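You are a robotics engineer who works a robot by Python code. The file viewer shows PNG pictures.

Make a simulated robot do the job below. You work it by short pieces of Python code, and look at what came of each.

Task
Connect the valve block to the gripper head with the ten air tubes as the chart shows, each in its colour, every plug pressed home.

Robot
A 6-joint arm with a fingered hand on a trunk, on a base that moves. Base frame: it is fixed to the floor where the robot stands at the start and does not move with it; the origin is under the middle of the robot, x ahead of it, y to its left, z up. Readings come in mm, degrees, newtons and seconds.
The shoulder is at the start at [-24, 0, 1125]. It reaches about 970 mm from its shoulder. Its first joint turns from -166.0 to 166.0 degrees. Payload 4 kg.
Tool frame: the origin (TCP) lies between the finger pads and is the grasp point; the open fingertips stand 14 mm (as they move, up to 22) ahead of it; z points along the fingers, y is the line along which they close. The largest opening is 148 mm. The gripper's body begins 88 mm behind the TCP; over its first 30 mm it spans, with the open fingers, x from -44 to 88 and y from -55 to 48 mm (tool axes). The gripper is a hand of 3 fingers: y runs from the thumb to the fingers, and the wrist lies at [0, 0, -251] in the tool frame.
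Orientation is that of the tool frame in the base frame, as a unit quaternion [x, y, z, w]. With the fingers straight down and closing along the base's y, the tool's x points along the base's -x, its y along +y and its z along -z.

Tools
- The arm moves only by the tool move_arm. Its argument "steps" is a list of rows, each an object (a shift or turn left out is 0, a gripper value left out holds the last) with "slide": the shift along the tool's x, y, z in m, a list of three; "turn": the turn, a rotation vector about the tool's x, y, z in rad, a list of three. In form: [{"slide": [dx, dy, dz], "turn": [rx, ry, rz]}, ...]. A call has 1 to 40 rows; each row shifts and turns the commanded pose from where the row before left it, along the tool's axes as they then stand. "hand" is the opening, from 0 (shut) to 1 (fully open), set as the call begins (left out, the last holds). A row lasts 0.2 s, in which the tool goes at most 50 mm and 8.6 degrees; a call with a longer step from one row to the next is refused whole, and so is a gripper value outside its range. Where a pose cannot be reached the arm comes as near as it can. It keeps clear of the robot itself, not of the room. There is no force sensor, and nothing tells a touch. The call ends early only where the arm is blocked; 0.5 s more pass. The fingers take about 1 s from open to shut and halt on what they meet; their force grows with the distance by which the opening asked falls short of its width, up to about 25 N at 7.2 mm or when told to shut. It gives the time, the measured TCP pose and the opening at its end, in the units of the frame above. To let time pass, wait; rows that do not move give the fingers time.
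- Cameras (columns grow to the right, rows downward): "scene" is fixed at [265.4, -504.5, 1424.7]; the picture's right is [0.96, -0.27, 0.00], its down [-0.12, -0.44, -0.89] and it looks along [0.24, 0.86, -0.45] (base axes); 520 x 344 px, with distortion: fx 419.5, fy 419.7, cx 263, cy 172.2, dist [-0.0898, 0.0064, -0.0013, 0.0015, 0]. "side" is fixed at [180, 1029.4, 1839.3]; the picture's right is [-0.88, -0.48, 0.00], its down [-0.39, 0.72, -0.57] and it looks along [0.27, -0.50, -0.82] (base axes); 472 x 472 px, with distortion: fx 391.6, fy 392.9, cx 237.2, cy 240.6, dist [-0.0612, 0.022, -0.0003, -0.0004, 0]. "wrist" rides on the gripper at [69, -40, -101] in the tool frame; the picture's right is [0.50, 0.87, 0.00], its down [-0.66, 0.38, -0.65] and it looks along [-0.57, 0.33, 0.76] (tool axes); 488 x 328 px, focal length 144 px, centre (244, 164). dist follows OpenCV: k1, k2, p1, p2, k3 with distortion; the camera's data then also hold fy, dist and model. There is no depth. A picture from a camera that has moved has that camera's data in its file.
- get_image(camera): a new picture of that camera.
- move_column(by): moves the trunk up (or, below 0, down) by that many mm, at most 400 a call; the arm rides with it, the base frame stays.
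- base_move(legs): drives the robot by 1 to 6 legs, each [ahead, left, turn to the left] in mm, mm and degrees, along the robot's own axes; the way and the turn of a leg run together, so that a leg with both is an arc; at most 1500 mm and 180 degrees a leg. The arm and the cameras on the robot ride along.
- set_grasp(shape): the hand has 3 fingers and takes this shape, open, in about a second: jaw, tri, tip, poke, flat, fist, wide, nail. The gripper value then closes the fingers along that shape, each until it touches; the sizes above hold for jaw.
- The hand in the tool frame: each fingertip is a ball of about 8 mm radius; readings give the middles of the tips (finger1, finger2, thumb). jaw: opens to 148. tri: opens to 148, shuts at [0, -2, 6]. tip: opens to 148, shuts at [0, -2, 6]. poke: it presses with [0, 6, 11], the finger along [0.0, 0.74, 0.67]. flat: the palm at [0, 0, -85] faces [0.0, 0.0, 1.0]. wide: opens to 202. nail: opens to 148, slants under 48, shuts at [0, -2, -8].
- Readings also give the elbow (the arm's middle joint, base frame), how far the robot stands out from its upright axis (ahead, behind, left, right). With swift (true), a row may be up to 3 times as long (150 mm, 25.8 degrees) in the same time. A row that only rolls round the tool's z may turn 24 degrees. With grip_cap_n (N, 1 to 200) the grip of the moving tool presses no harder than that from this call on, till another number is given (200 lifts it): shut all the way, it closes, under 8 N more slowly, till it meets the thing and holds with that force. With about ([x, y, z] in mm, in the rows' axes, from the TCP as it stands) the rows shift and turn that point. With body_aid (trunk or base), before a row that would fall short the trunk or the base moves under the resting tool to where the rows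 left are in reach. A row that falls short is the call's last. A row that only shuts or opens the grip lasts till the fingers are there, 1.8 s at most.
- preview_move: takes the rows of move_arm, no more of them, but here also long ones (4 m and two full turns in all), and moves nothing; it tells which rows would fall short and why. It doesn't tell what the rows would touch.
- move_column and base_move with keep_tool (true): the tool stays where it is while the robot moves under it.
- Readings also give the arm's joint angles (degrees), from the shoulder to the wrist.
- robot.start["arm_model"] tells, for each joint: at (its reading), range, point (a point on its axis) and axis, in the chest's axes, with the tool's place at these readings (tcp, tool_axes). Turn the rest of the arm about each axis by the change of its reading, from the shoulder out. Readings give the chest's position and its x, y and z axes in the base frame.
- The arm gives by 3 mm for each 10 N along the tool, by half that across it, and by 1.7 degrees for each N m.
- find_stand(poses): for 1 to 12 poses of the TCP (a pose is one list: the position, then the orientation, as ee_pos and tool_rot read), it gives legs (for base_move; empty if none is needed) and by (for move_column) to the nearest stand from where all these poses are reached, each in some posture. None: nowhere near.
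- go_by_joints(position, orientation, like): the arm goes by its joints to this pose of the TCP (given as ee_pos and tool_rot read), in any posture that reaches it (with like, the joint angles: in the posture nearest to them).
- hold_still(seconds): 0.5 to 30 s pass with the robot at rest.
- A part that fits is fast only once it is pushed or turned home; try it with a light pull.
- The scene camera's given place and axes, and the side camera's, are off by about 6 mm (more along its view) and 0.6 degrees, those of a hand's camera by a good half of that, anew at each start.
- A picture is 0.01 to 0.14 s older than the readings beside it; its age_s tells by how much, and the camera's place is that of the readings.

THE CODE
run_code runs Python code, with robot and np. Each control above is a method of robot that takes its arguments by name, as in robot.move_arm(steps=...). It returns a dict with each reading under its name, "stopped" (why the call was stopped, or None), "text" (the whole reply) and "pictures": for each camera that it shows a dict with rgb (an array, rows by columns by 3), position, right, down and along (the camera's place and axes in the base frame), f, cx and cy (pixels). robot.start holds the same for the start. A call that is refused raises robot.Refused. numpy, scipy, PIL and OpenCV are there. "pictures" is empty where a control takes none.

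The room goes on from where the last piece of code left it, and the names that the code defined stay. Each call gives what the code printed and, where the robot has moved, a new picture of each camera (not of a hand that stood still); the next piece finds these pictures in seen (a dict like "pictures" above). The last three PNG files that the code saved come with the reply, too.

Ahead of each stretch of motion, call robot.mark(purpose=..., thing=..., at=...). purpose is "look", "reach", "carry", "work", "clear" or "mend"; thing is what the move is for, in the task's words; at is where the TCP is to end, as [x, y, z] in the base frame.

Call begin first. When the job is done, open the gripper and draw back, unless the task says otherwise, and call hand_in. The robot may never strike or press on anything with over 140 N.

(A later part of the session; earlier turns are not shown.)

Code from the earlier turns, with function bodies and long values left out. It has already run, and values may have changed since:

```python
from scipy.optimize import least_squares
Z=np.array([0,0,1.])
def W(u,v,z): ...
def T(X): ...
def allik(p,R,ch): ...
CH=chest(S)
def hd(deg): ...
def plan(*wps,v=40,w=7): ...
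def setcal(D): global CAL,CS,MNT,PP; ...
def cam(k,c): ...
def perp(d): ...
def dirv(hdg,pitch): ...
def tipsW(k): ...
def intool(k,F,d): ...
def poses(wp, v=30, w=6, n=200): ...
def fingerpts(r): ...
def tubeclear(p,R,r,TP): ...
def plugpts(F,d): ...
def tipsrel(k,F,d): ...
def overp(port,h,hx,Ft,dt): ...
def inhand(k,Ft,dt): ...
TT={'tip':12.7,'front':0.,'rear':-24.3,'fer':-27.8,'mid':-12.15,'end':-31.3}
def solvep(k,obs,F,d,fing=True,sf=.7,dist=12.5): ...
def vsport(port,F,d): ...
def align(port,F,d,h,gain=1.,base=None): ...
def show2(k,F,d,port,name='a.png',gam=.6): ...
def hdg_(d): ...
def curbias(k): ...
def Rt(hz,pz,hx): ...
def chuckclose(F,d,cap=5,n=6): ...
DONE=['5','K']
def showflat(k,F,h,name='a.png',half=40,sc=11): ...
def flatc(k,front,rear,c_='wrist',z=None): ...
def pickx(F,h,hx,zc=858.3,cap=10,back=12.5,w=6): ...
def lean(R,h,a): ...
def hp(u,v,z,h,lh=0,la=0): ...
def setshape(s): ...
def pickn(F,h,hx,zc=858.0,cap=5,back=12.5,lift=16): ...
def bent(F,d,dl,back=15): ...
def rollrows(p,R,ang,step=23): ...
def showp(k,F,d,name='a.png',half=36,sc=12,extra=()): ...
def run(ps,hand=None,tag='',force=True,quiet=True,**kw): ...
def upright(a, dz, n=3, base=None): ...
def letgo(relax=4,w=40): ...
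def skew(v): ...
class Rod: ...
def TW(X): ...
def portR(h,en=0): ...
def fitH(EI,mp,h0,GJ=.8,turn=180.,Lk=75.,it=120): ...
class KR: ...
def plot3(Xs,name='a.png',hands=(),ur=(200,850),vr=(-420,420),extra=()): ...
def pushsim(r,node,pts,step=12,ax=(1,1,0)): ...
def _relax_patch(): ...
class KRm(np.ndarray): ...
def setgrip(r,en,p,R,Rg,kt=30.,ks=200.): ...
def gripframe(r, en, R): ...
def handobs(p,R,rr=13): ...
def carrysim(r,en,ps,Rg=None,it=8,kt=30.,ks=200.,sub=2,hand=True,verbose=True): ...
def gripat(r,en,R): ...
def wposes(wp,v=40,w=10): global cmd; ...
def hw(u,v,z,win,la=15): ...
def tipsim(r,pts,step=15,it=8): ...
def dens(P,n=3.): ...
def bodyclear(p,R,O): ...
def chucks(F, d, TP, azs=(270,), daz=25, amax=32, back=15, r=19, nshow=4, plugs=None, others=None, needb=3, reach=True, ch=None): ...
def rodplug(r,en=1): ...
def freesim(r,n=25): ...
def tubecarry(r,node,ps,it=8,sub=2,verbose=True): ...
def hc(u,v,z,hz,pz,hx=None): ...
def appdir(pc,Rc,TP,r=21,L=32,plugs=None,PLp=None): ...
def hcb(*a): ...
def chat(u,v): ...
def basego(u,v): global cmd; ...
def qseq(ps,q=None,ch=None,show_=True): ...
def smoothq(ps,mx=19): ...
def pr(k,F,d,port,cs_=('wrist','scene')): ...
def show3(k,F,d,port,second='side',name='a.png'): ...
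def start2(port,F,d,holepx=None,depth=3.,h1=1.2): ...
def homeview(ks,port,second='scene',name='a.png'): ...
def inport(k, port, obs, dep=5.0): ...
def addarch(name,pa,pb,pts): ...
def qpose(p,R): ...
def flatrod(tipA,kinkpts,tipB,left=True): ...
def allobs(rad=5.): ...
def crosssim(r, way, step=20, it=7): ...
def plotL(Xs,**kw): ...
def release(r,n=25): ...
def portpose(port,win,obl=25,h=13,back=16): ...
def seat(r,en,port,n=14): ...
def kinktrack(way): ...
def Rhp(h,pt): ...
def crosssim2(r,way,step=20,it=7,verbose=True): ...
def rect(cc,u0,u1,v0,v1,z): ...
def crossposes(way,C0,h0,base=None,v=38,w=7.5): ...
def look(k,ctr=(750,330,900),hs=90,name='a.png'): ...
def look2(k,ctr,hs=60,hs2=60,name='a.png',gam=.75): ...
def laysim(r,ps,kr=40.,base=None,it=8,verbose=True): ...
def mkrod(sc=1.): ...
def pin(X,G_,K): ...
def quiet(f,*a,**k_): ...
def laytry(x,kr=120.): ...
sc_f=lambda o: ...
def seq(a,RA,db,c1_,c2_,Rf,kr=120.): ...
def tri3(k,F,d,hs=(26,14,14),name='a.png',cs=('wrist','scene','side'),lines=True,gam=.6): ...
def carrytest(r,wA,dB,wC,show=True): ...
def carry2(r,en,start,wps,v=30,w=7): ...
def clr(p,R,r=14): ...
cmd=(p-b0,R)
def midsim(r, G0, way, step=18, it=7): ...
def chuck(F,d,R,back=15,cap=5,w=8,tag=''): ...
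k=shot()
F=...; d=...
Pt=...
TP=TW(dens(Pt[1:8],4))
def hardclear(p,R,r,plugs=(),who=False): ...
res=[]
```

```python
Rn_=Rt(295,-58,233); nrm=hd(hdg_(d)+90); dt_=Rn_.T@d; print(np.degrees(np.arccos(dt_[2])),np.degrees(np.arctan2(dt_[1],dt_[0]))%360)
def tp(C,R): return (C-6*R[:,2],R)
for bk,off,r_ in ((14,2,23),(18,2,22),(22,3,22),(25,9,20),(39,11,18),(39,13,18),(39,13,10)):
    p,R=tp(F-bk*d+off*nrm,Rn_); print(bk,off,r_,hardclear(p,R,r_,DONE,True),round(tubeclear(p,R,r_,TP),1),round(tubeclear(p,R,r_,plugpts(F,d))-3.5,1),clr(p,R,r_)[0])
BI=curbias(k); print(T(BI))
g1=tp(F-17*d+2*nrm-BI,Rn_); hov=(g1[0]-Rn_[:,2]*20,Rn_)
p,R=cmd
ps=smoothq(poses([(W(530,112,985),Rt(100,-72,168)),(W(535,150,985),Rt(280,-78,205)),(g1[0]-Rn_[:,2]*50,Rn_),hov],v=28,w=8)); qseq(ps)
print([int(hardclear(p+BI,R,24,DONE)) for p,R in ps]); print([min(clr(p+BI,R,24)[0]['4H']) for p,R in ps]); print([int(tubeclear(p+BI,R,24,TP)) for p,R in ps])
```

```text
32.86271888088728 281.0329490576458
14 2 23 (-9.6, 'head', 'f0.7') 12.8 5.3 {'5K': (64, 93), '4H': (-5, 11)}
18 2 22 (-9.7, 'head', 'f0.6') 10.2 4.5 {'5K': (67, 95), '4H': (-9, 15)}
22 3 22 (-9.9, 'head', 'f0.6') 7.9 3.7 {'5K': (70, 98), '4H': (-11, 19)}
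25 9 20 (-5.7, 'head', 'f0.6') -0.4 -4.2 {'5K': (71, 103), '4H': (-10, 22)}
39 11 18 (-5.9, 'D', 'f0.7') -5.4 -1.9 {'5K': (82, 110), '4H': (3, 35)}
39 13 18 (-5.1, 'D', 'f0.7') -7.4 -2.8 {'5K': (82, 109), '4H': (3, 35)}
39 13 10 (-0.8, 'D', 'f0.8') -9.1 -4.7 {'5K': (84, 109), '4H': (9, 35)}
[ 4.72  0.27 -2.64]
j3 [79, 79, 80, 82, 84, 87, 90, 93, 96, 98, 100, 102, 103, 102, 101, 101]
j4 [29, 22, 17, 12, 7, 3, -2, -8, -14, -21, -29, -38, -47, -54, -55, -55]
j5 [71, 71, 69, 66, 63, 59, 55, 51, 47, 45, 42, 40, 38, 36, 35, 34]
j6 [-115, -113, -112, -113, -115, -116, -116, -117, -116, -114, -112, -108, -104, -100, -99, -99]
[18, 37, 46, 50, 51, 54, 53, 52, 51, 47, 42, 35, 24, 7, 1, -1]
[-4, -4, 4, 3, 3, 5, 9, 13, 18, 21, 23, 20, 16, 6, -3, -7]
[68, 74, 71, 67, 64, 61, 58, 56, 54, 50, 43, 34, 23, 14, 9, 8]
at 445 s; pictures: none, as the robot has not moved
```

```python
res=[]
for hz in range(215,376,10):
    for pz in range(-44,-82,-4):
        z_=dirv(hz,pz); ob=np.degrees(np.arccos(z_@d))
        if ob>47: continue
        for hx in range(0,360,10):
            R=Rt(hz,pz,hx); dt_=R.T@d; az=np.degrees(np.arctan2(dt_[1],dt_[0]))%360
            if abs((az-270+60)%120-60)>32: continue
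            p=F-38*d+4*nrm-6*R[:,2]; h=hardclear(p,R,16,DONE,True)
            if h[0]>-3: res.append((round(ob),round(az),hz,pz,hx,h,round(float(tubeclear(p,R,16,TP)),1),round(bodyclear(p,R,TP)),clr(p,R,16)[0]['4H']))
for x in sorted(res,key=lambda x:-(x[5][0]-.2*x[0]))[:24]: print(x)
```

```text
(37, 31, 265, -44, 10, (5.6, 'head', 'f1.2'), 0.8, 42, (8, 58))
(37, 151, 265, -44, 130, (5.6, 'head', 'f2.2'), 0.8, 29, (8, 58))
(37, 271, 265, -44, 250, (5.6, 'head', 'f0.2'), 0.8, 42, (8, 46))
(45, 36, 255, -48, 10, (7.0, 'valve', 'f0.12'), 1.1, 51, (5, 48))
(45, 156, 255, -48, 130, (7.0, 'valve', 'f1.12'), 1.1, 46, (5, 48))
(45, 276, 255, -48, 250, (7.0, 'valve', 'f2.12'), 1.1, 51, (5, 30))
(38, 36, 265, -48, 10, (5.3, 'head', 'f1.2'), 0.9, 45, (7, 55))
(38, 156, 265, -48, 130, (5.3, 'head', 'f2.2'), 0.9, 35, (7, 55))
(38, 276, 265, -48, 250, (5.3, 'head', 'f0.2'), 0.9, 45, (7, 39))
(44, 32, 255, -44, 10, (6.4, 'valve', 'f0.12'), 1.1, 50, (7, 51))
(44, 152, 255, -44, 130, (6.4, 'valve', 'f1.12'), 1.1, 41, (7, 51))
(44, 272, 255, -44, 250, (6.4, 'valve', 'f2.12'), 1.1, 50, (7, 37))
(46, 40, 255, -52, 10, (6.7, 'head', 'f1.1'), 1.2, 53, (3, 44))
(46, 160, 255, -52, 130, (6.7, 'head', 'f2.1'), 1.2, 50, (3, 44))
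(46, 280, 255, -52, 250, (6.7, 'head', 'f0.1'), 1.2, 53, (3, 23))
(47, 54, 255, -56, 20, (6.4, 'head', 'f2.10'), 1.2, 54, (7, 41))
(47, 174, 255, -56, 140, (6.4, 'head', 'f0.10'), 1.2, 54, (7, 41))
(47, 294, 255, -56, 260, (6.4, 'head', 'f1.10'), 1.2, 54, (7, 12))
(40, 40, 265, -52, 10, (5.0, 'head', 'f1.2'), 0.9, 47, (5, 51))
(40, 160, 265, -52, 130, (5.0, 'head', 'f2.2'), 0.9, 41, (5, 51))
(40, 280, 265, -52, 250, (5.0, 'head', 'f0.2'), 0.9, 47, (5, 32))
(30, 32, 275, -44, 10, (2.9, 'D', 'f1.6'), 0.7, 35, (10, 65))
(30, 152, 275, -44, 130, (2.9, 'D', 'f2.6'), 0.7, 21, (10, 65))
(30, 272, 275, -44, 250, (2.9, 'D', 'f0.6'), 0.7, 35, (10, 54))
at 445 s; pictures: none, as the robot has not moved
```

```python
Rn_=Rt(268,-47,248); dt_=Rn_.T@d; print(np.degrees(np.arccos(dt_[2])),np.degrees(np.arctan2(dt_[1],dt_[0]))%360)
Cn=F-38*d+3*nrm
appr=-Rn_[:,2]*.7+(Rn_@np.array([0,-1.,0]))*.3+Z*.3; appr/=np.linalg.norm(appr); print(T(appr))
for b,r_ in ((0,16),(6,18),(12,21),(18,21),(30,21)):
    p,R=tp(Cn+appr*b,Rn_); print(b,r_,hardclear(p,R,r_,DONE,True),round(tubeclear(p,R,r_,TP),1),round(tubeclear(p,R,r_,plugpts(F,d))-3.5,1),clr(p,R,r_)[0])
hov=tp(Cn+appr*17-BI,Rn_)
ps=smoothq(poses([(W(532,115,985),Rt(100,-72,170)),(W(548,165,985),Rt(270,-75,215)),tp(Cn+appr*52-BI,Rn_),hov],v=28,w=8)); qseq(ps)
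print([int(hardclear(p+BI,R,21,DONE)) for p,R in ps]); print([min(clr(p+BI,R,21)[0]['4H']) for p,R in ps]); print([int(tubeclear(p+BI,R,21,TP)) for p,R in ps])
```

```text
36.02710656509399 272.6026496599076
[0.29 0.39 0.87]
0 16 (3.5, 'head', 'f0.2') 1.5 0.3 {'5K': (82, 88), '4H': (7, 44)}
6 18 (7.0, 'head', 'f0.1') 3.8 6.1 {'5K': (82, 88), '4H': (6, 48)}
12 21 (10.3, 'head', 'f0.0') 5.7 11.8 {'5K': (82, 88), '4H': (5, 53)}
18 21 (14.6, 'D', 'f0.1') 7.0 14.5 {'5K': (82, 89), '4H': (6, 57)}
30 21 (19.0, 'valve', 'f2.9') 13.5 22.3 {'5K': (83, 91), '4H': (9, 66)}
j3 [78, 79, 79, 81, 83, 85, 87, 89, 91, 92, 91, 90, 88, 85, 83, 83, 85, 85]
j4 [29, 23, 17, 12, 8, 3, -2, -7, -13, -19, -26, -32, -37, -42, -47, -50, -51, -51]
j5 [71, 71, 69, 67, 64, 62, 59, 56, 53, 52, 53, 56, 59, 62, 64, 64, 62, 62]
j6 [-115, -114, -114, -115, -117, -118, -120, -121, -121, -120, -120, -120, -121, -122, -124, -123, -121, -121]
[19, 38, 48, 50, 52, 54, 53, 53, 53, 53, 51, 50, 48, 45, 35, 20, 16, 13]
[-4, -3, 1, 0, 0, 3, 8, 13, 21, 27, 28, 28, 27, 24, 19, 13, 8, 6]
[67, 73, 70, 66, 62, 59, 57, 55, 53, 52, 49, 46, 43, 40, 36, 21, 10, 6]
at 445 s; pictures: none, as the robot has not moved
```

```python
robot.mark(purpose='mend',thing='plug of the black tube for port F, slipped behind the head',at=[float(x) for x in Cn])
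k=run(ps,hand=26/148,tag='hoverNeck'); print(T(curbias(k))); tri3(k,F,d,hs=(30,16,14))
```

```text
t=449.1 stop: None TCP(uvz) [582.48 162.99 916.8 ] err(uvz) [ 4.59  1.47 -4.43] rot [-0.04  0.03  0.27] w 25.6 [[18.2, 10.7, 5.5], [-18.1, 10.9, 6.6], [-0.2, -20.3, 6.2]] q [  -4.   45.   84.  -51.   62. -121.]
[ 4.54  1.01 -4.48]
wrist {'tip': (223.7, 111.3), 'front': (229.3, 119.5), 'rear': (240.1, 135.1), 'end': (243.5, 140.1)}
scene {'tip': (247.3, 203.2), 'front': (242.3, 200.7), 'rear': (233.8, 196.3), 'end': (231.3, 195.1)}
side {'tip': (253.6, 230.4), 'front': (256.1, 232.0), 'rear': (260.7, 234.7), 'end': (262.1, 235.5)}
at 449 s; pictures: scene, wrist, side, a.png
```

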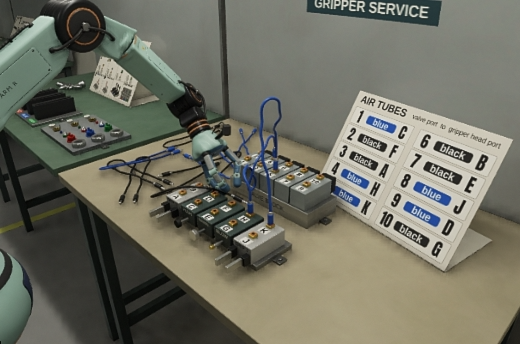

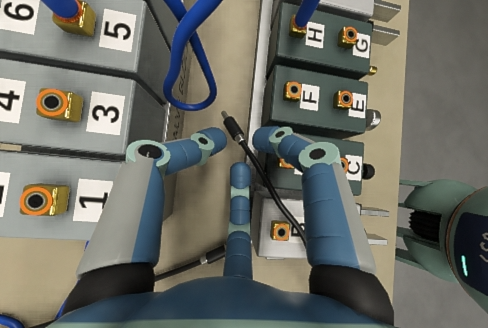

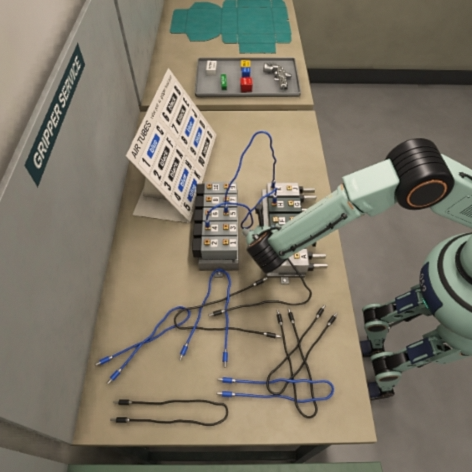

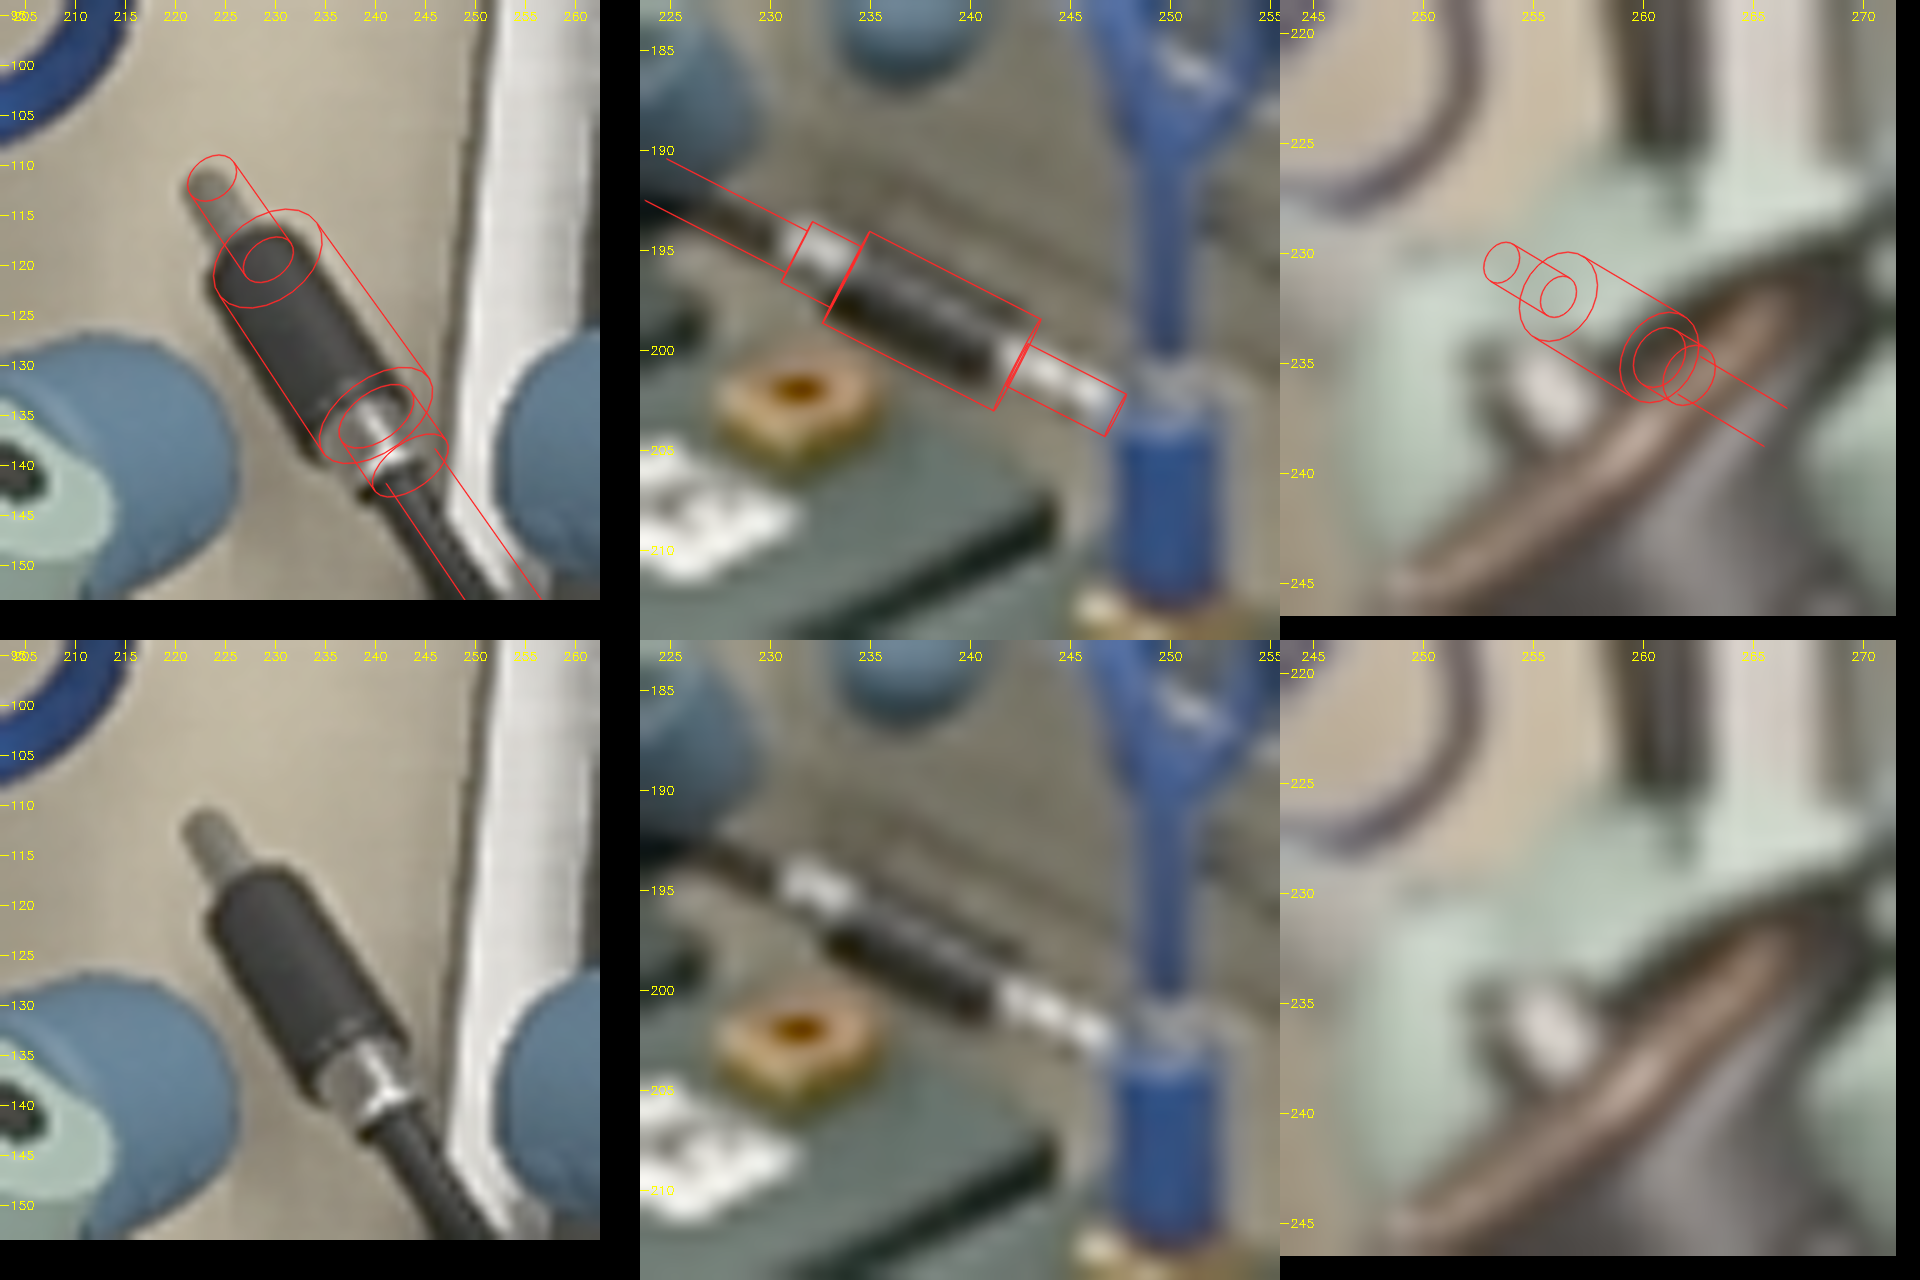

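```python
F,d=solvep(k,[('wrist','tip',(223,112.5)),('wrist','front',(228.2,120.6)),('wrist','rear',(238.6,136.3)),('wrist','end',(241.8,141.4)),('scene','tip',(246.8,202.8)),('scene','front',(241.8,200.4)),('scene','fer',(232.3,195.1))],F,d,fing=False)
print(T(F),hdg_(d),np.degrees(np.arcsin(d[2]))); BI=curbias(k); nrm=hd(hdg_(d)+90)
def neckpose(F,d,R,back=38,dl=1.5):
    w_=d-(d@R[:,2])*R[:,2]; w_/=np.linalg.norm(w_); return (F-back*d+dl*w_-6*R[:,2],R)
p,R=neckpose(F,d,Rn_); p=p+1.0*nrm; print(hardclear(p,R,16,DONE,True),T(p-BI-cmd[0]))
k=run(plan((p-BI,R),v=7),hand=17/148,tag='ontoNeck'); tipsrel(k,F,d)
k=run([cmd]*2,hand=0,tag='shutNeck',grip_cap_n=14); tipsrel(k,F,d); tri3(k,F,d,hs=(30,16),cs=('wrist','scene'))
```

```text
res [ 0.1  0.2  0.4  0.3  0.2  0.4  0.3  0.2  0.6  0.4  1.1 -0.5  0.6 -0.4]
[595.5  123.07 883.06] 303.88460099718804 -27.003125406333897
(5.3, 'head', 'f0.2') [ -3.46  -7.18 -11.65]
t=450.3 stop: None TCP(uvz) [578.24 154.82 905.7 ] err(uvz) [ 3.81  0.48 -3.87] rot [ 0.12 -0.2   0.18] w 16.9 [[13.3, 7.9, 5.7], [-14.5, 7.5, 6.2], [-0.2, -17.3, 6.5]] q [  -4.   45.   85.  -52.   60. -120.]
tips: dist to axis [15.  14.3 15.8] along [-41.6 -41.7 -27.1]
t=451.6 stop: None TCP(uvz) [578.25 155.05 905.7 ] err(uvz) [ 3.82  0.7  -3.87] rot [ 0.12 -0.2   0.18] w 0.0 [[7.8, 1.4, 9.1], [-9.4, 3.2, 8.1], [-0.3, -8.2, 5.4]] q [  -4.   45.   85.  -52.   60. -120.]
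tips: dist to axis [8.5 8.9 8.9] along [-35.3 -37.7 -33.2]
wrist {'tip': (217.9, 115.6), 'front': (223.5, 124.5), 'rear': (234.3, 141.9), 'end': (237.7, 147.5)}
scene {'tip': (247.0, 202.9), 'front': (242.1, 200.3), 'rear': (233.7, 195.7), 'end': (231.3, 194.3)}
at 452 s; pictures: scene, wrist, side, a.png
```

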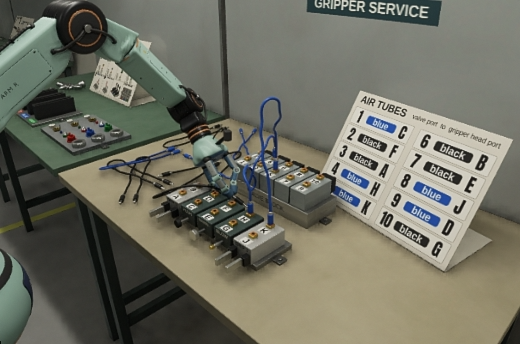

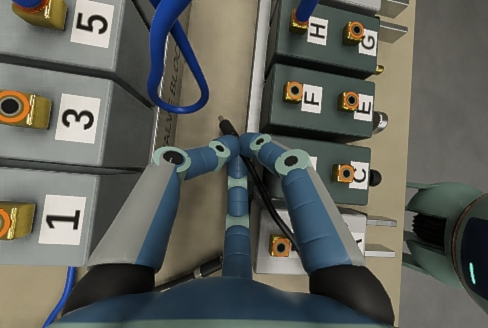

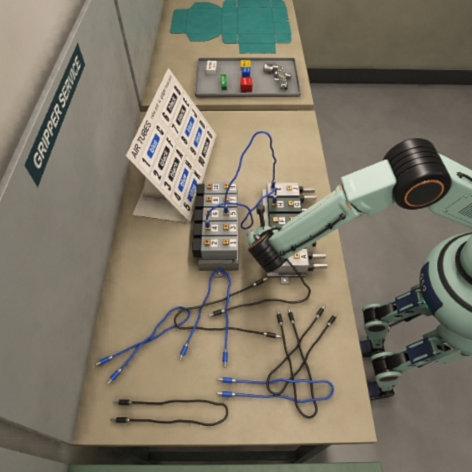

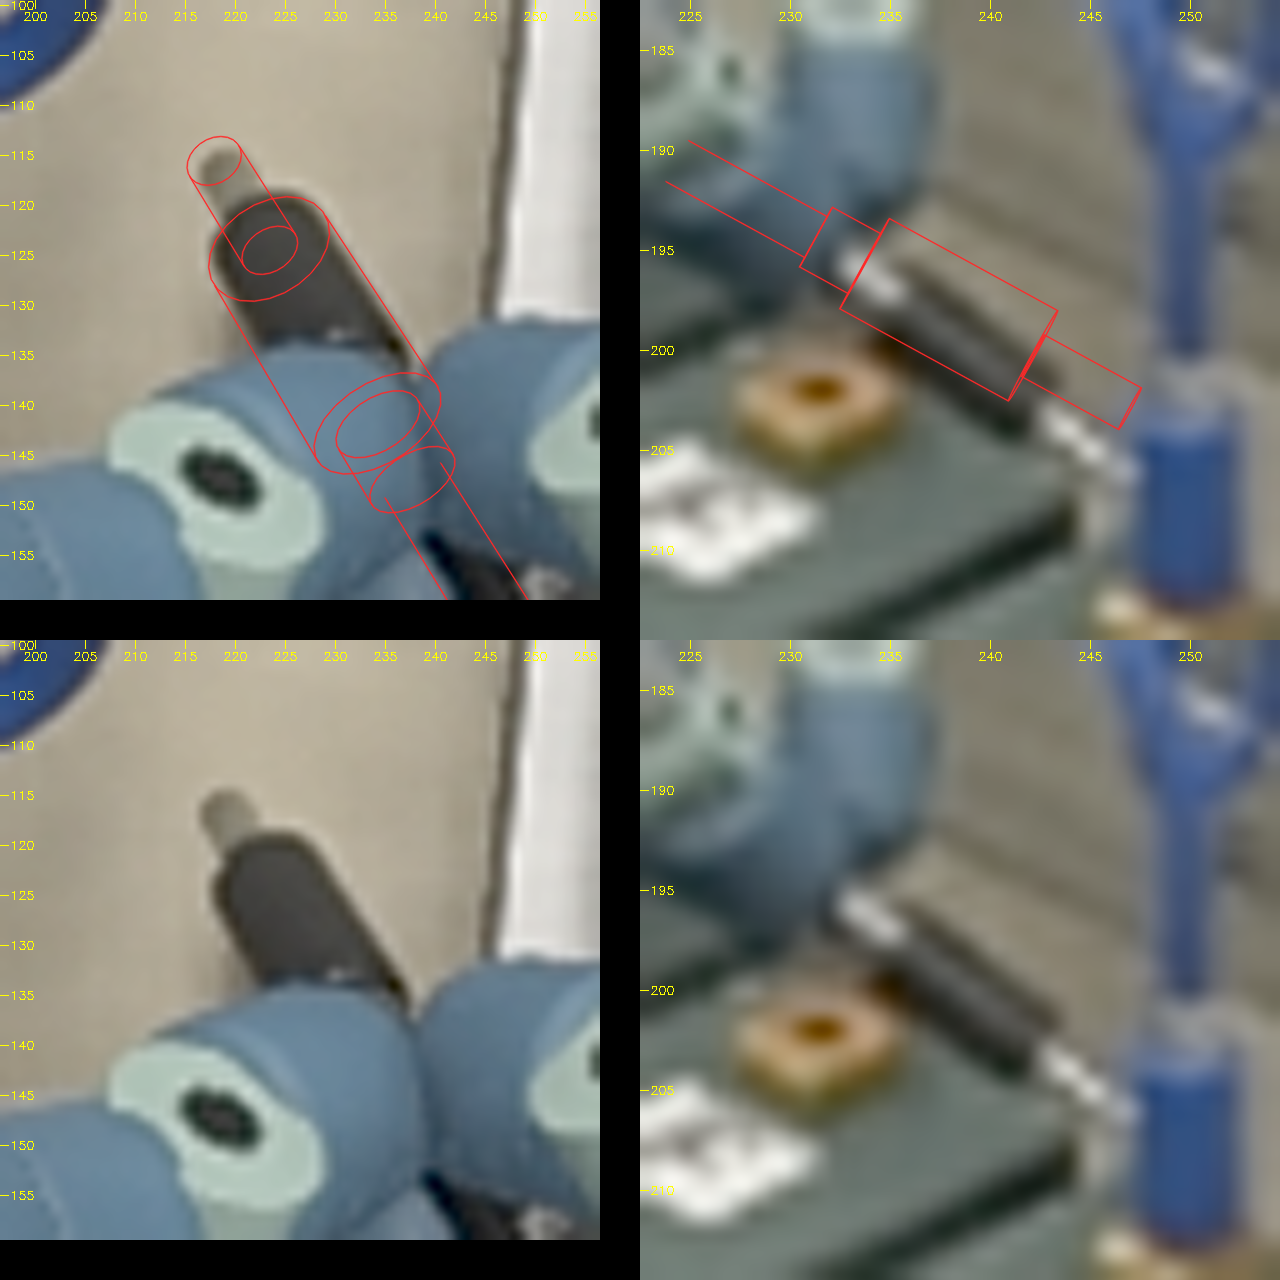

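```python
def solven(k,obs,F,d,neck=True):
    # plug held by its neck: the axis passes near the middle of the fingertips
    a,b=perp(d); G=tipsW(k).mean(0); cs={o[0]:cam(k,o[0]) for o in obs}
    def Fd(x):
        dd=d+a*x[3]/20+b*x[4]/20; return F+x[:3],dd/np.linalg.norm(dd)
    def f(x):
        F_,d_=Fd(x); r=[]
        for o in obs: r+=list((cs[o[0]].proj(F_+d_*TT[o[1]])-o[2])/np.array(o[3] if len(o)>3 else (.5 if o[0]=='wrist' else .3)))
        q=G-F_; r+=list((q-(q@d_)*d_)/2.*neck); return np.r_[r,x*.03]
    s_=least_squares(f,np.zeros(5)); F_,d_=Fd(s_.x); print('res',s_.fun[:-5].round(1),'back %.1f'%((F_-G)@d_)); return F_,d_
F,d=solven(k,[('wrist','tip',(219.2,117)),('wrist','front',(223.8,124.2)),('scene','tip',(247.5,206.6)),('scene','front',(242.4,203)),('scene','fer',(233.7,196.2))],F,d); Ft,dt=intool(k,F,d); tipsrel(k,F,d)
def neckport(port,win,obl=28,h=14,back=39):
    dt_=np.array([0,-np.sin(np.radians(obl)),np.cos(np.radians(obl))]); Ft_=7*Z+back*dt_+[0,1.3,0]; p,R=overp(port,h,win+90,Ft_,dt_); return (p+BI,R),Ft_,dt_
for win in (70,85,100):
    (pF,RF),FtF,dtF=neckport('F',win); print(win,clr(pF,RF,9),clr(pF-Z*28,RF,9))
win=80; (pF,RF),FtF,dtF=neckport('F',win,h=16)
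ps=smoothq(poses([hcb(570,158,945,268,-52,238),hcb(552,140,992,268,-75,205),hcb(540,108,1000,85,-80,178),(pF-BI,RF)],v=28,w=7.5)); qseq(ps)
print([int(hardclear(p+BI,R,10,DONE)) for p,R in ps]); print([T(p+BI+R@(Ft+14*dt)).round().astype(int).tolist() for p,R in ps])
```

```text
res [ 0.6  0.1  0.   0.4 -1.  -1.1  1.3 -0.1  1.1  0.7  0.5  0.3  0.4] back 40.9
in tool F [ -2.65 -18.55  44.5 ] d [-0.05 -0.45  0.89] a' 63 az -96
tips: dist to axis [8.7 9.2 8.5] along [-41.  -41.9 -39.6]
70 ({'5K': (-1, -1), '4H': (-9, 39)}, np.float64(40.0)) ({'5K': (2, 1), '4H': (-5, 15)}, np.float64(17.2))
85 ({'5K': (-12, -14), '4H': (-6, 36)}, np.float64(37.1)) ({'5K': (-6, -17), '4H': (-9, 11)}, np.float64(11.2))
100 ({'5K': (-17, -31), '4H': (-11, 33)}, np.float64(37.7)) ({'5K': (-8, -27), '4H': (-10, 8)}, np.float64(12.5))
j3 [87, 89, 89, 90, 90, 91, 90, 90, 88, 87, 86, 85, 84, 82, 81, 80, 79]
j4 [-51, -47, -43, -39, -34, -28, -23, -17, -11, -5, 1, 7, 13, 20, 26, 30, 31]
j5 [60, 60, 59, 57, 56, 55, 54, 55, 56, 57, 59, 61, 63, 66, 69, 71, 72]
j6 [-119, -117, -115, -114, -113, -113, -113, -114, -115, -115, -116, -117, -119, -121, -124, -126, -127]
[12, 23, 33, 42, 50, 58, 64, 68, 72, 75, 76, 76, 71, 63, 51, 42, 39]
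[[600, 114, 880], [594, 118, 905], [588, 118, 920], [583, 116, 930], [579, 114, 937], [575, 111, 943], [570, 109, 946], [565, 106, 948], [559, 103, 948], [554, 100, 948], [550, 97, 948], [546, 94, 947], [543, 92, 946], [542, 92, 942], [541, 94, 934], [541, 95, 928], [541, 96, 926]]
at 452 s; pictures: none, as the robot has not moved
```

```python
robot.mark(purpose='carry',thing='plug of the black tube to port F',at=[float(x) for x in pF])
k=run(ps,tag='carryF'); F,d=inhand(k,Ft,dt); show2(k,F,d,'F'); pr(k,F,d,'F')
```

```text
t=455.5 stop: None TCP(uvz) [538.05  92.18 989.6 ] err(uvz) [ 5.38  1.7  -3.08] rot [0.29 0.26 0.25] w 0.0 [[6.2, 0.6, 7.3], [-9.1, 2.7, 7.8], [0.1, -6.8, 5.2]] q [  32.   38.   78.   31.   72. -126.]
wrist {'tip': (219.5, 117.1), 'front': (223.8, 124.4), 'rear': (232.4, 139.2), 'end': (235.2, 144.0)} hole [216.3 106.8]
scene {'tip': (232.5, 196.3), 'front': (232.1, 191.3), 'rear': (231.4, 182.4), 'end': (231.2, 179.8)} hole [231.5 202. ]
at 455 s; pictures: scene, wrist, side, a.png
```

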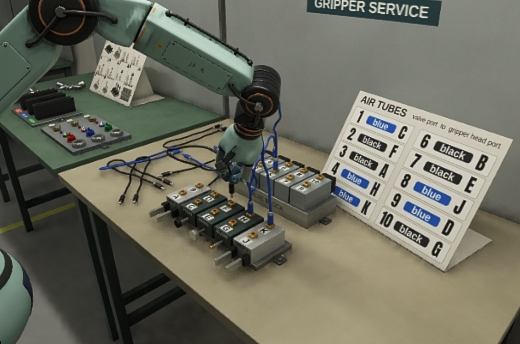

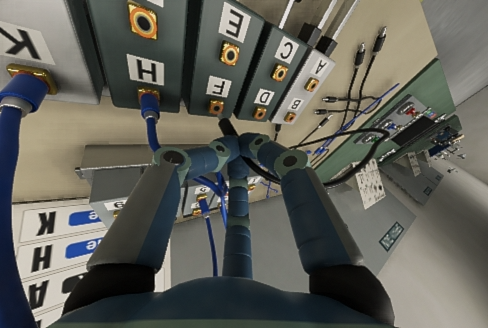

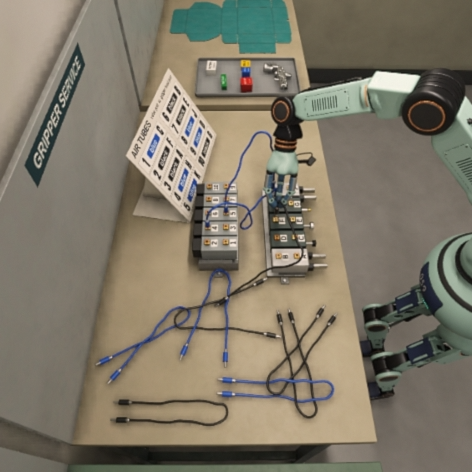

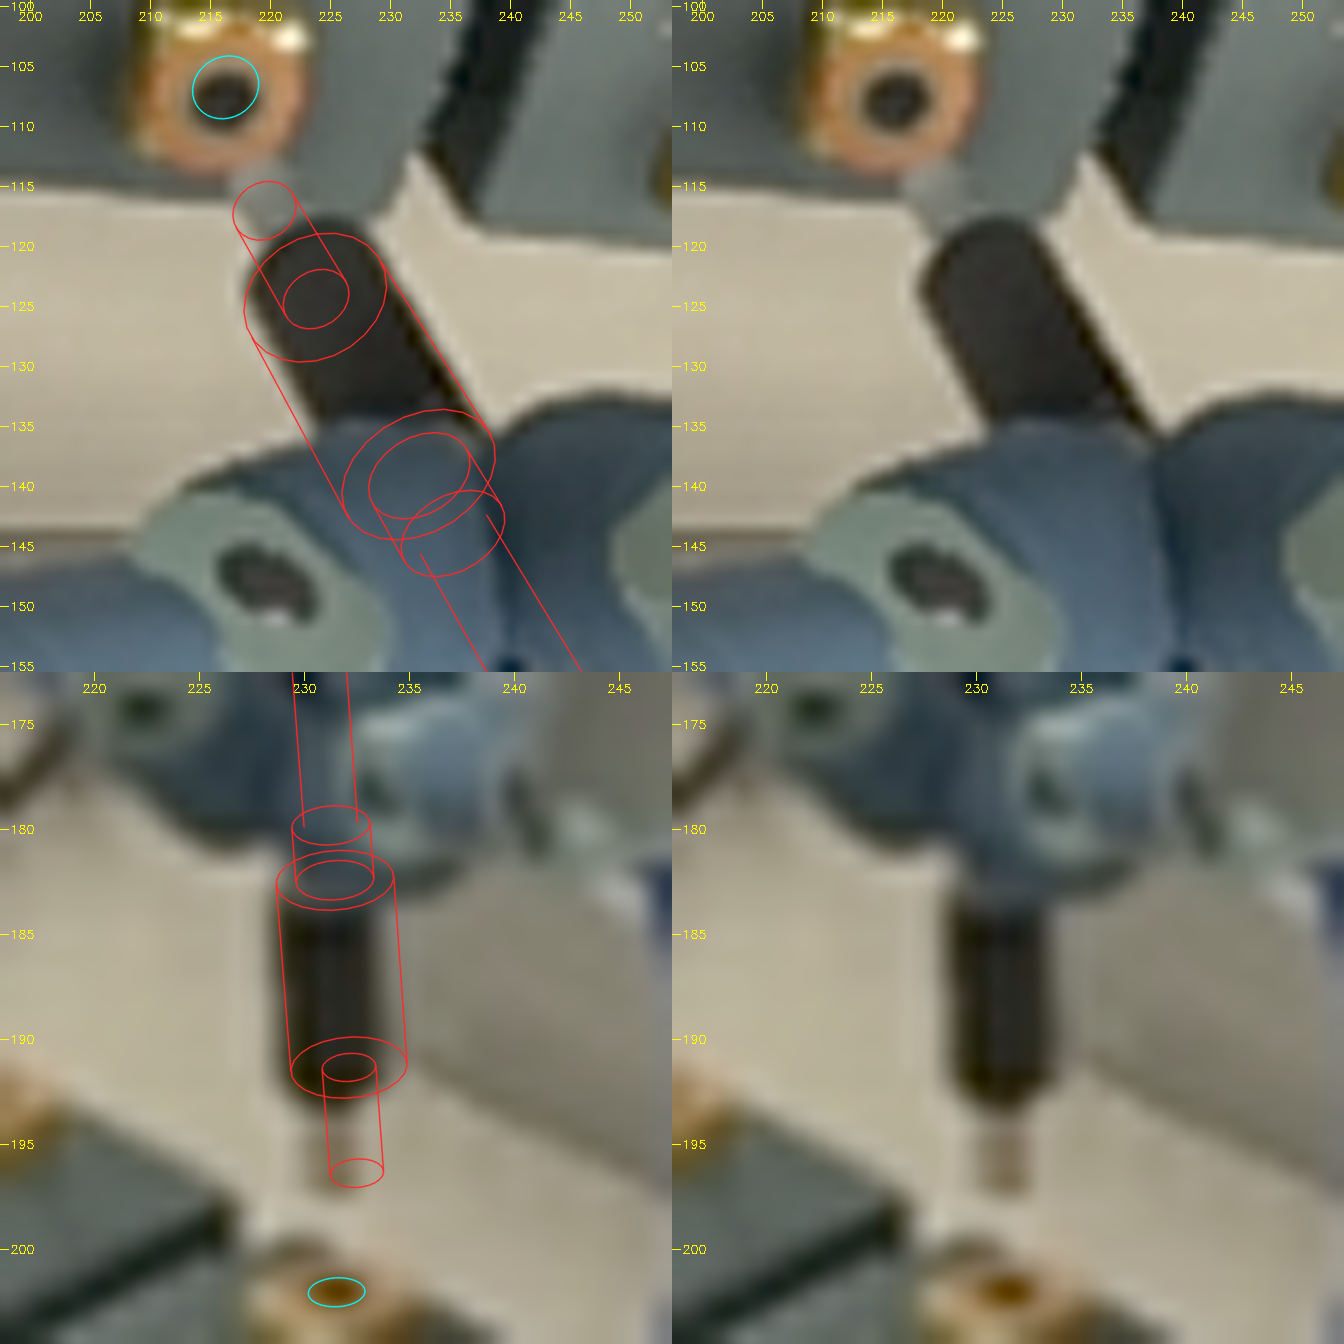

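```python
F,d=solven(k,[('wrist','tip',(219.2,115.6)),('wrist','front',(223.6,123.2)),('scene','tip',(231.3,196.9)),('scene','front',(231.2,191.9)),('scene','rear',(231,183),(.3,1.))],F,d); Ft,dt=intool(k,F,d); vsport('F',F,d)
hp=cam(k,'wrist').onz(np.array([216.0,107.9]),PP['F'][2]); print('hole seen',T(hp-PP['F']).round(1))
g=align('F',F,d,3.,.8); g=(g[0]+.6*(hp-PP['F']),g[1])
k=run(plan(g,v=7,w=5),tag='alignF'); F,d=inhand(k,Ft,dt); vsport('F',F,d); show2(k,F,d,'F'); pr(k,F,d,'F')
```

```text
res [ 1.  -1.   0.6 -1.   1.8 -0.4  1.3 -0.7  0.4 -0.3  0.7 -0.1  0. ] back 41.5
in tool F [ -0.7  -19.33  44.1 ] d [-0.02 -0.45  0.89] a' 63 az -93
tip end - port (uvz) [ 1.5 -0.2 13.8] tilt uv deg [1.3 1.1]
hole seen [1.4 0.  0. ]
t=456.3 stop: None TCP(uvz) [537.69  93.19 979.8 ] err(uvz) [ 4.51  1.46 -2.28] rot [ 0.27 -0.22  0.19] w 0.0 [[6.2, 0.6, 7.3], [-9.1, 2.7, 7.8], [0.1, -6.8, 5.2]] q [  32.   39.   78.   31.   71. -126.]
tip end - port (uvz) [ 0.7 -0.5  3.3] tilt uv deg [0.7 0.3]
wrist {'tip': (219.7, 115.1), 'front': (223.9, 122.7), 'rear': (232.3, 137.9), 'end': (235.1, 142.9)} hole [219.3 112.9]
scene {'tip': (231.8, 200.8), 'front': (231.5, 195.7), 'rear': (231.1, 186.7), 'end': (230.9, 184.1)} hole [231.5 202. ]
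at 456 s; pictures: scene, wrist, side, a.png
```

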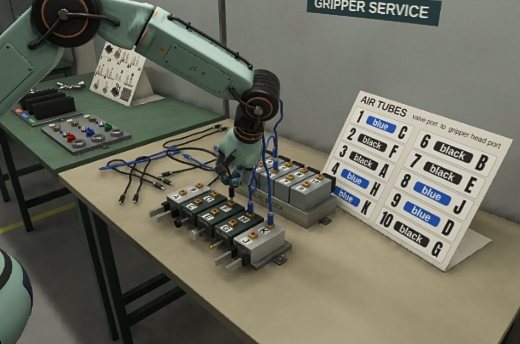

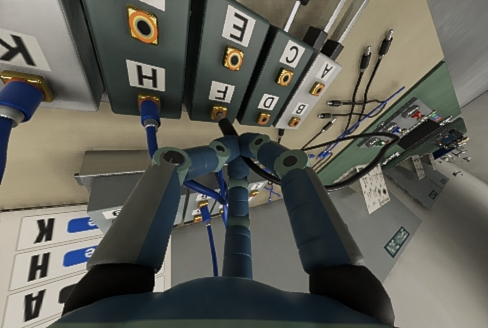

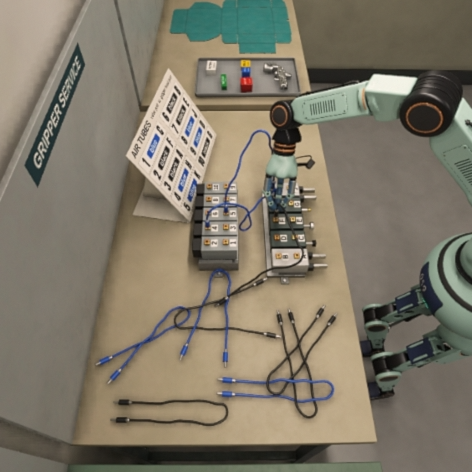

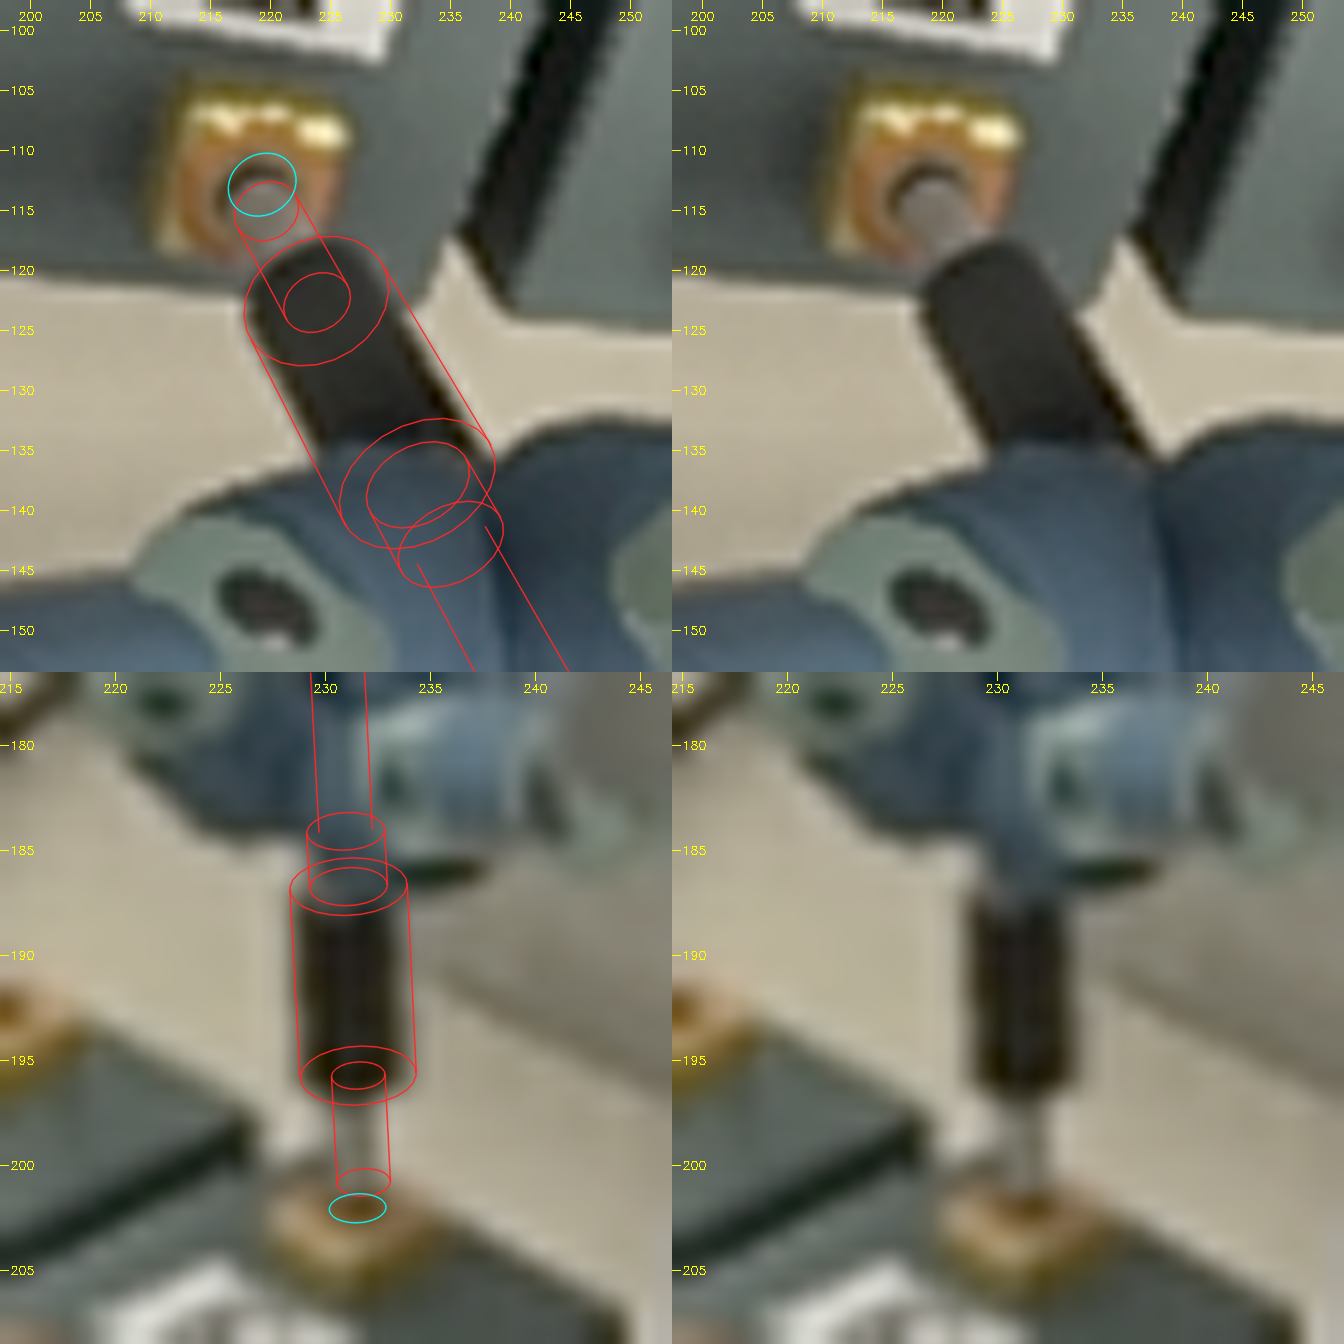

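```python
BI0=curbias(k); p,R=cmd
robot.mark(purpose='work',thing='press the plug into port F',at=[float(x) for x in p+BI0-Z*17])
k=run([(p-Z*t,R) for t in (2,4,6,8.3)],tag='insF'); print('give',T(curbias(k)-BI0).round(1)); F,d=inhand(k,Ft,dt); vsport('F',F,d); show2(k,F,d,'F'); pr(k,F,d,'F')
```

```text
t=457.5 stop: None TCP(uvz) [537.73  92.24 972.  ] err(uvz) [ 4.56  0.52 -1.78] rot [ 0.27 -0.22  0.19] w 0.0 [[6.2, 0.6, 7.3], [-9.1, 3.8, 8.3], [0.1, -6.8, 5.2]] q [  32.   40.   78.   31.   70. -126.]
give [-0.1 -0.   1.2]
tip end - port (uvz) [ 0.6 -0.6 -3.8] tilt uv deg [0.7 0.3]
wrist {'tip': (219.7, 115.1), 'front': (223.9, 122.7), 'rear': (232.3, 137.9), 'end': (235.1, 142.9)} hole [221.4 116.7]
scene {'tip': (231.9, 203.4), 'front': (231.7, 198.3), 'rear': (231.2, 189.4), 'end': (231.0, 186.8)} hole [231.5 202. ]
at 457 s; pictures: scene, wrist, side, a.png
```

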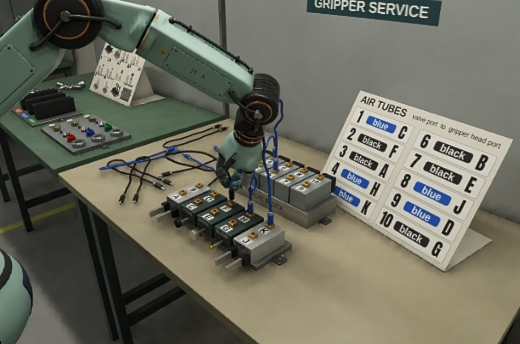

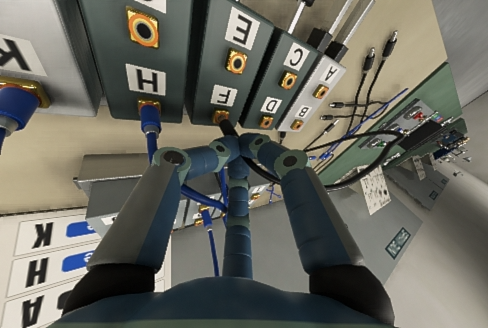

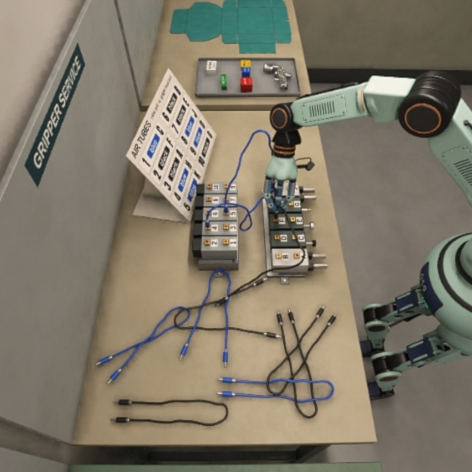

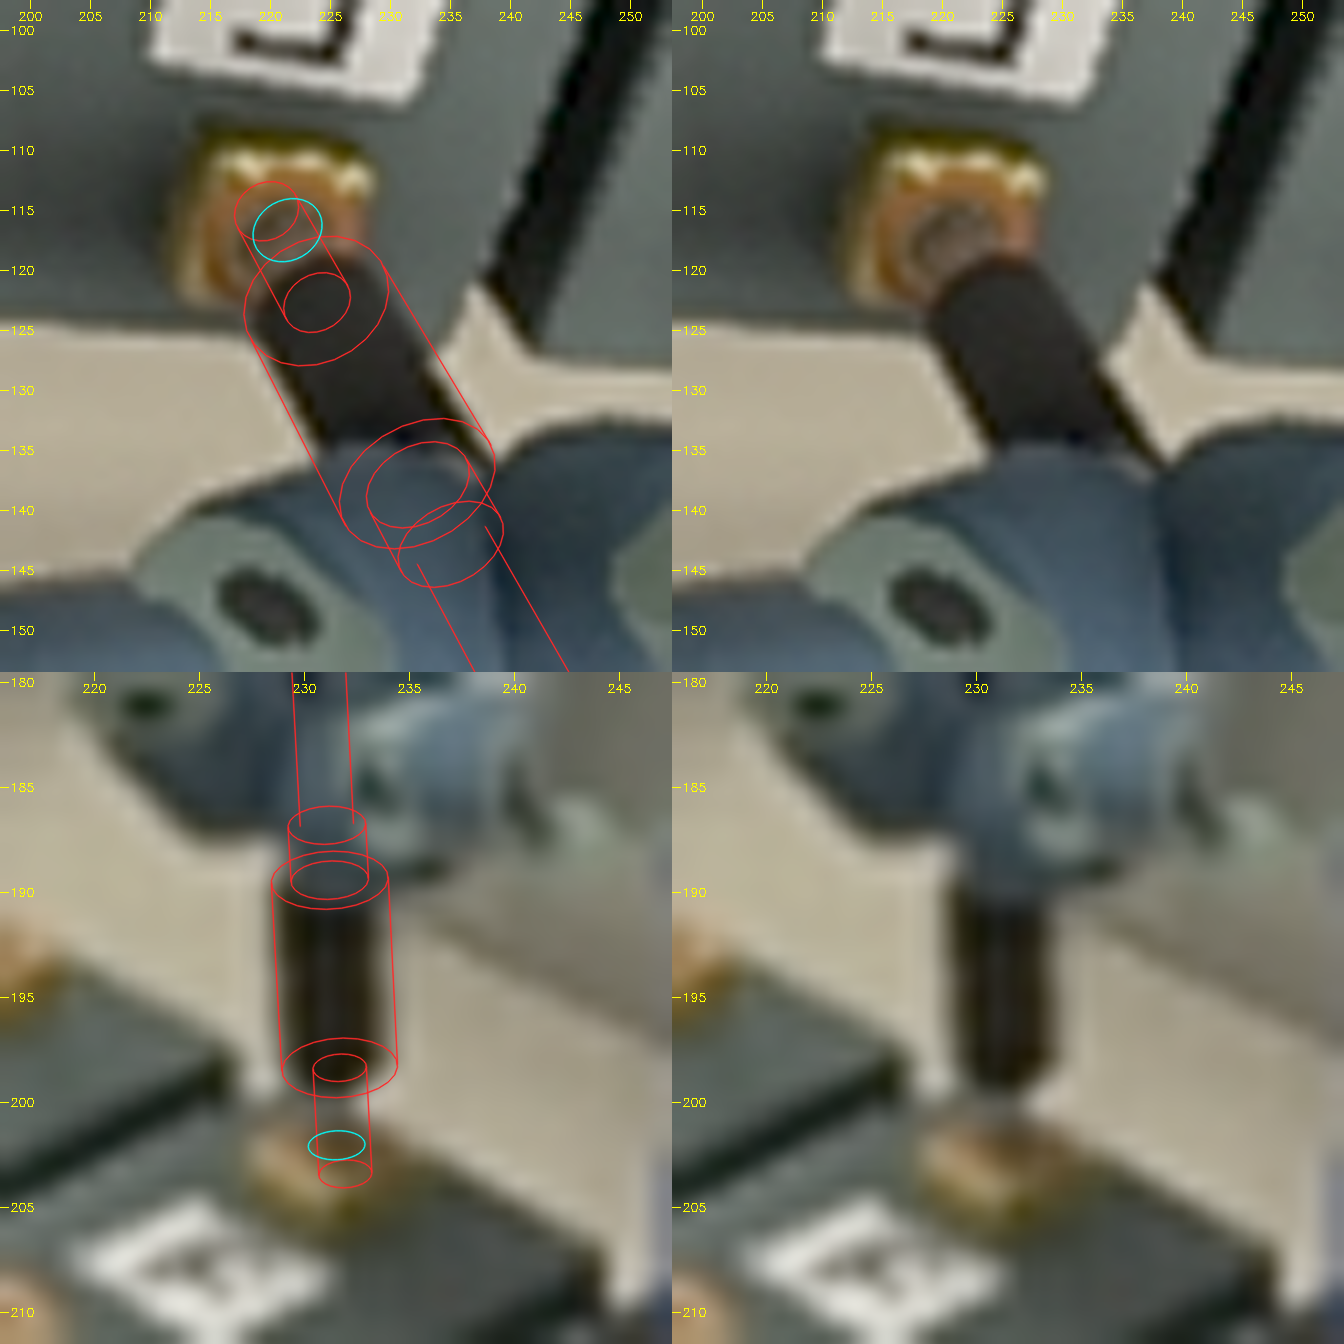

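```python
p,R=cmd
k=run([(p-Z*t,R) for t in (2.5,5,7,9)],tag='insF',grip_cap_n=18); print('give',T(curbias(k)-BI0).round(1)); homeview([k-1,k],'F')
```

```text
t=458.5 stop: None TCP(uvz) [538.05  91.38 964.  ] err(uvz) [ 4.87 -0.35 -0.78] rot [ 0.29 -0.49  0.25] w 0.0 [[6.0, 1.6, 6.3], [-9.1, 3.8, 8.3], [0.1, -6.8, 5.2]] q [  32.   40.   78.   31.   70. -127.]
give [-0.4 -0.3  2.3]
at 459 s; pictures: scene, wrist, side, a.png
```

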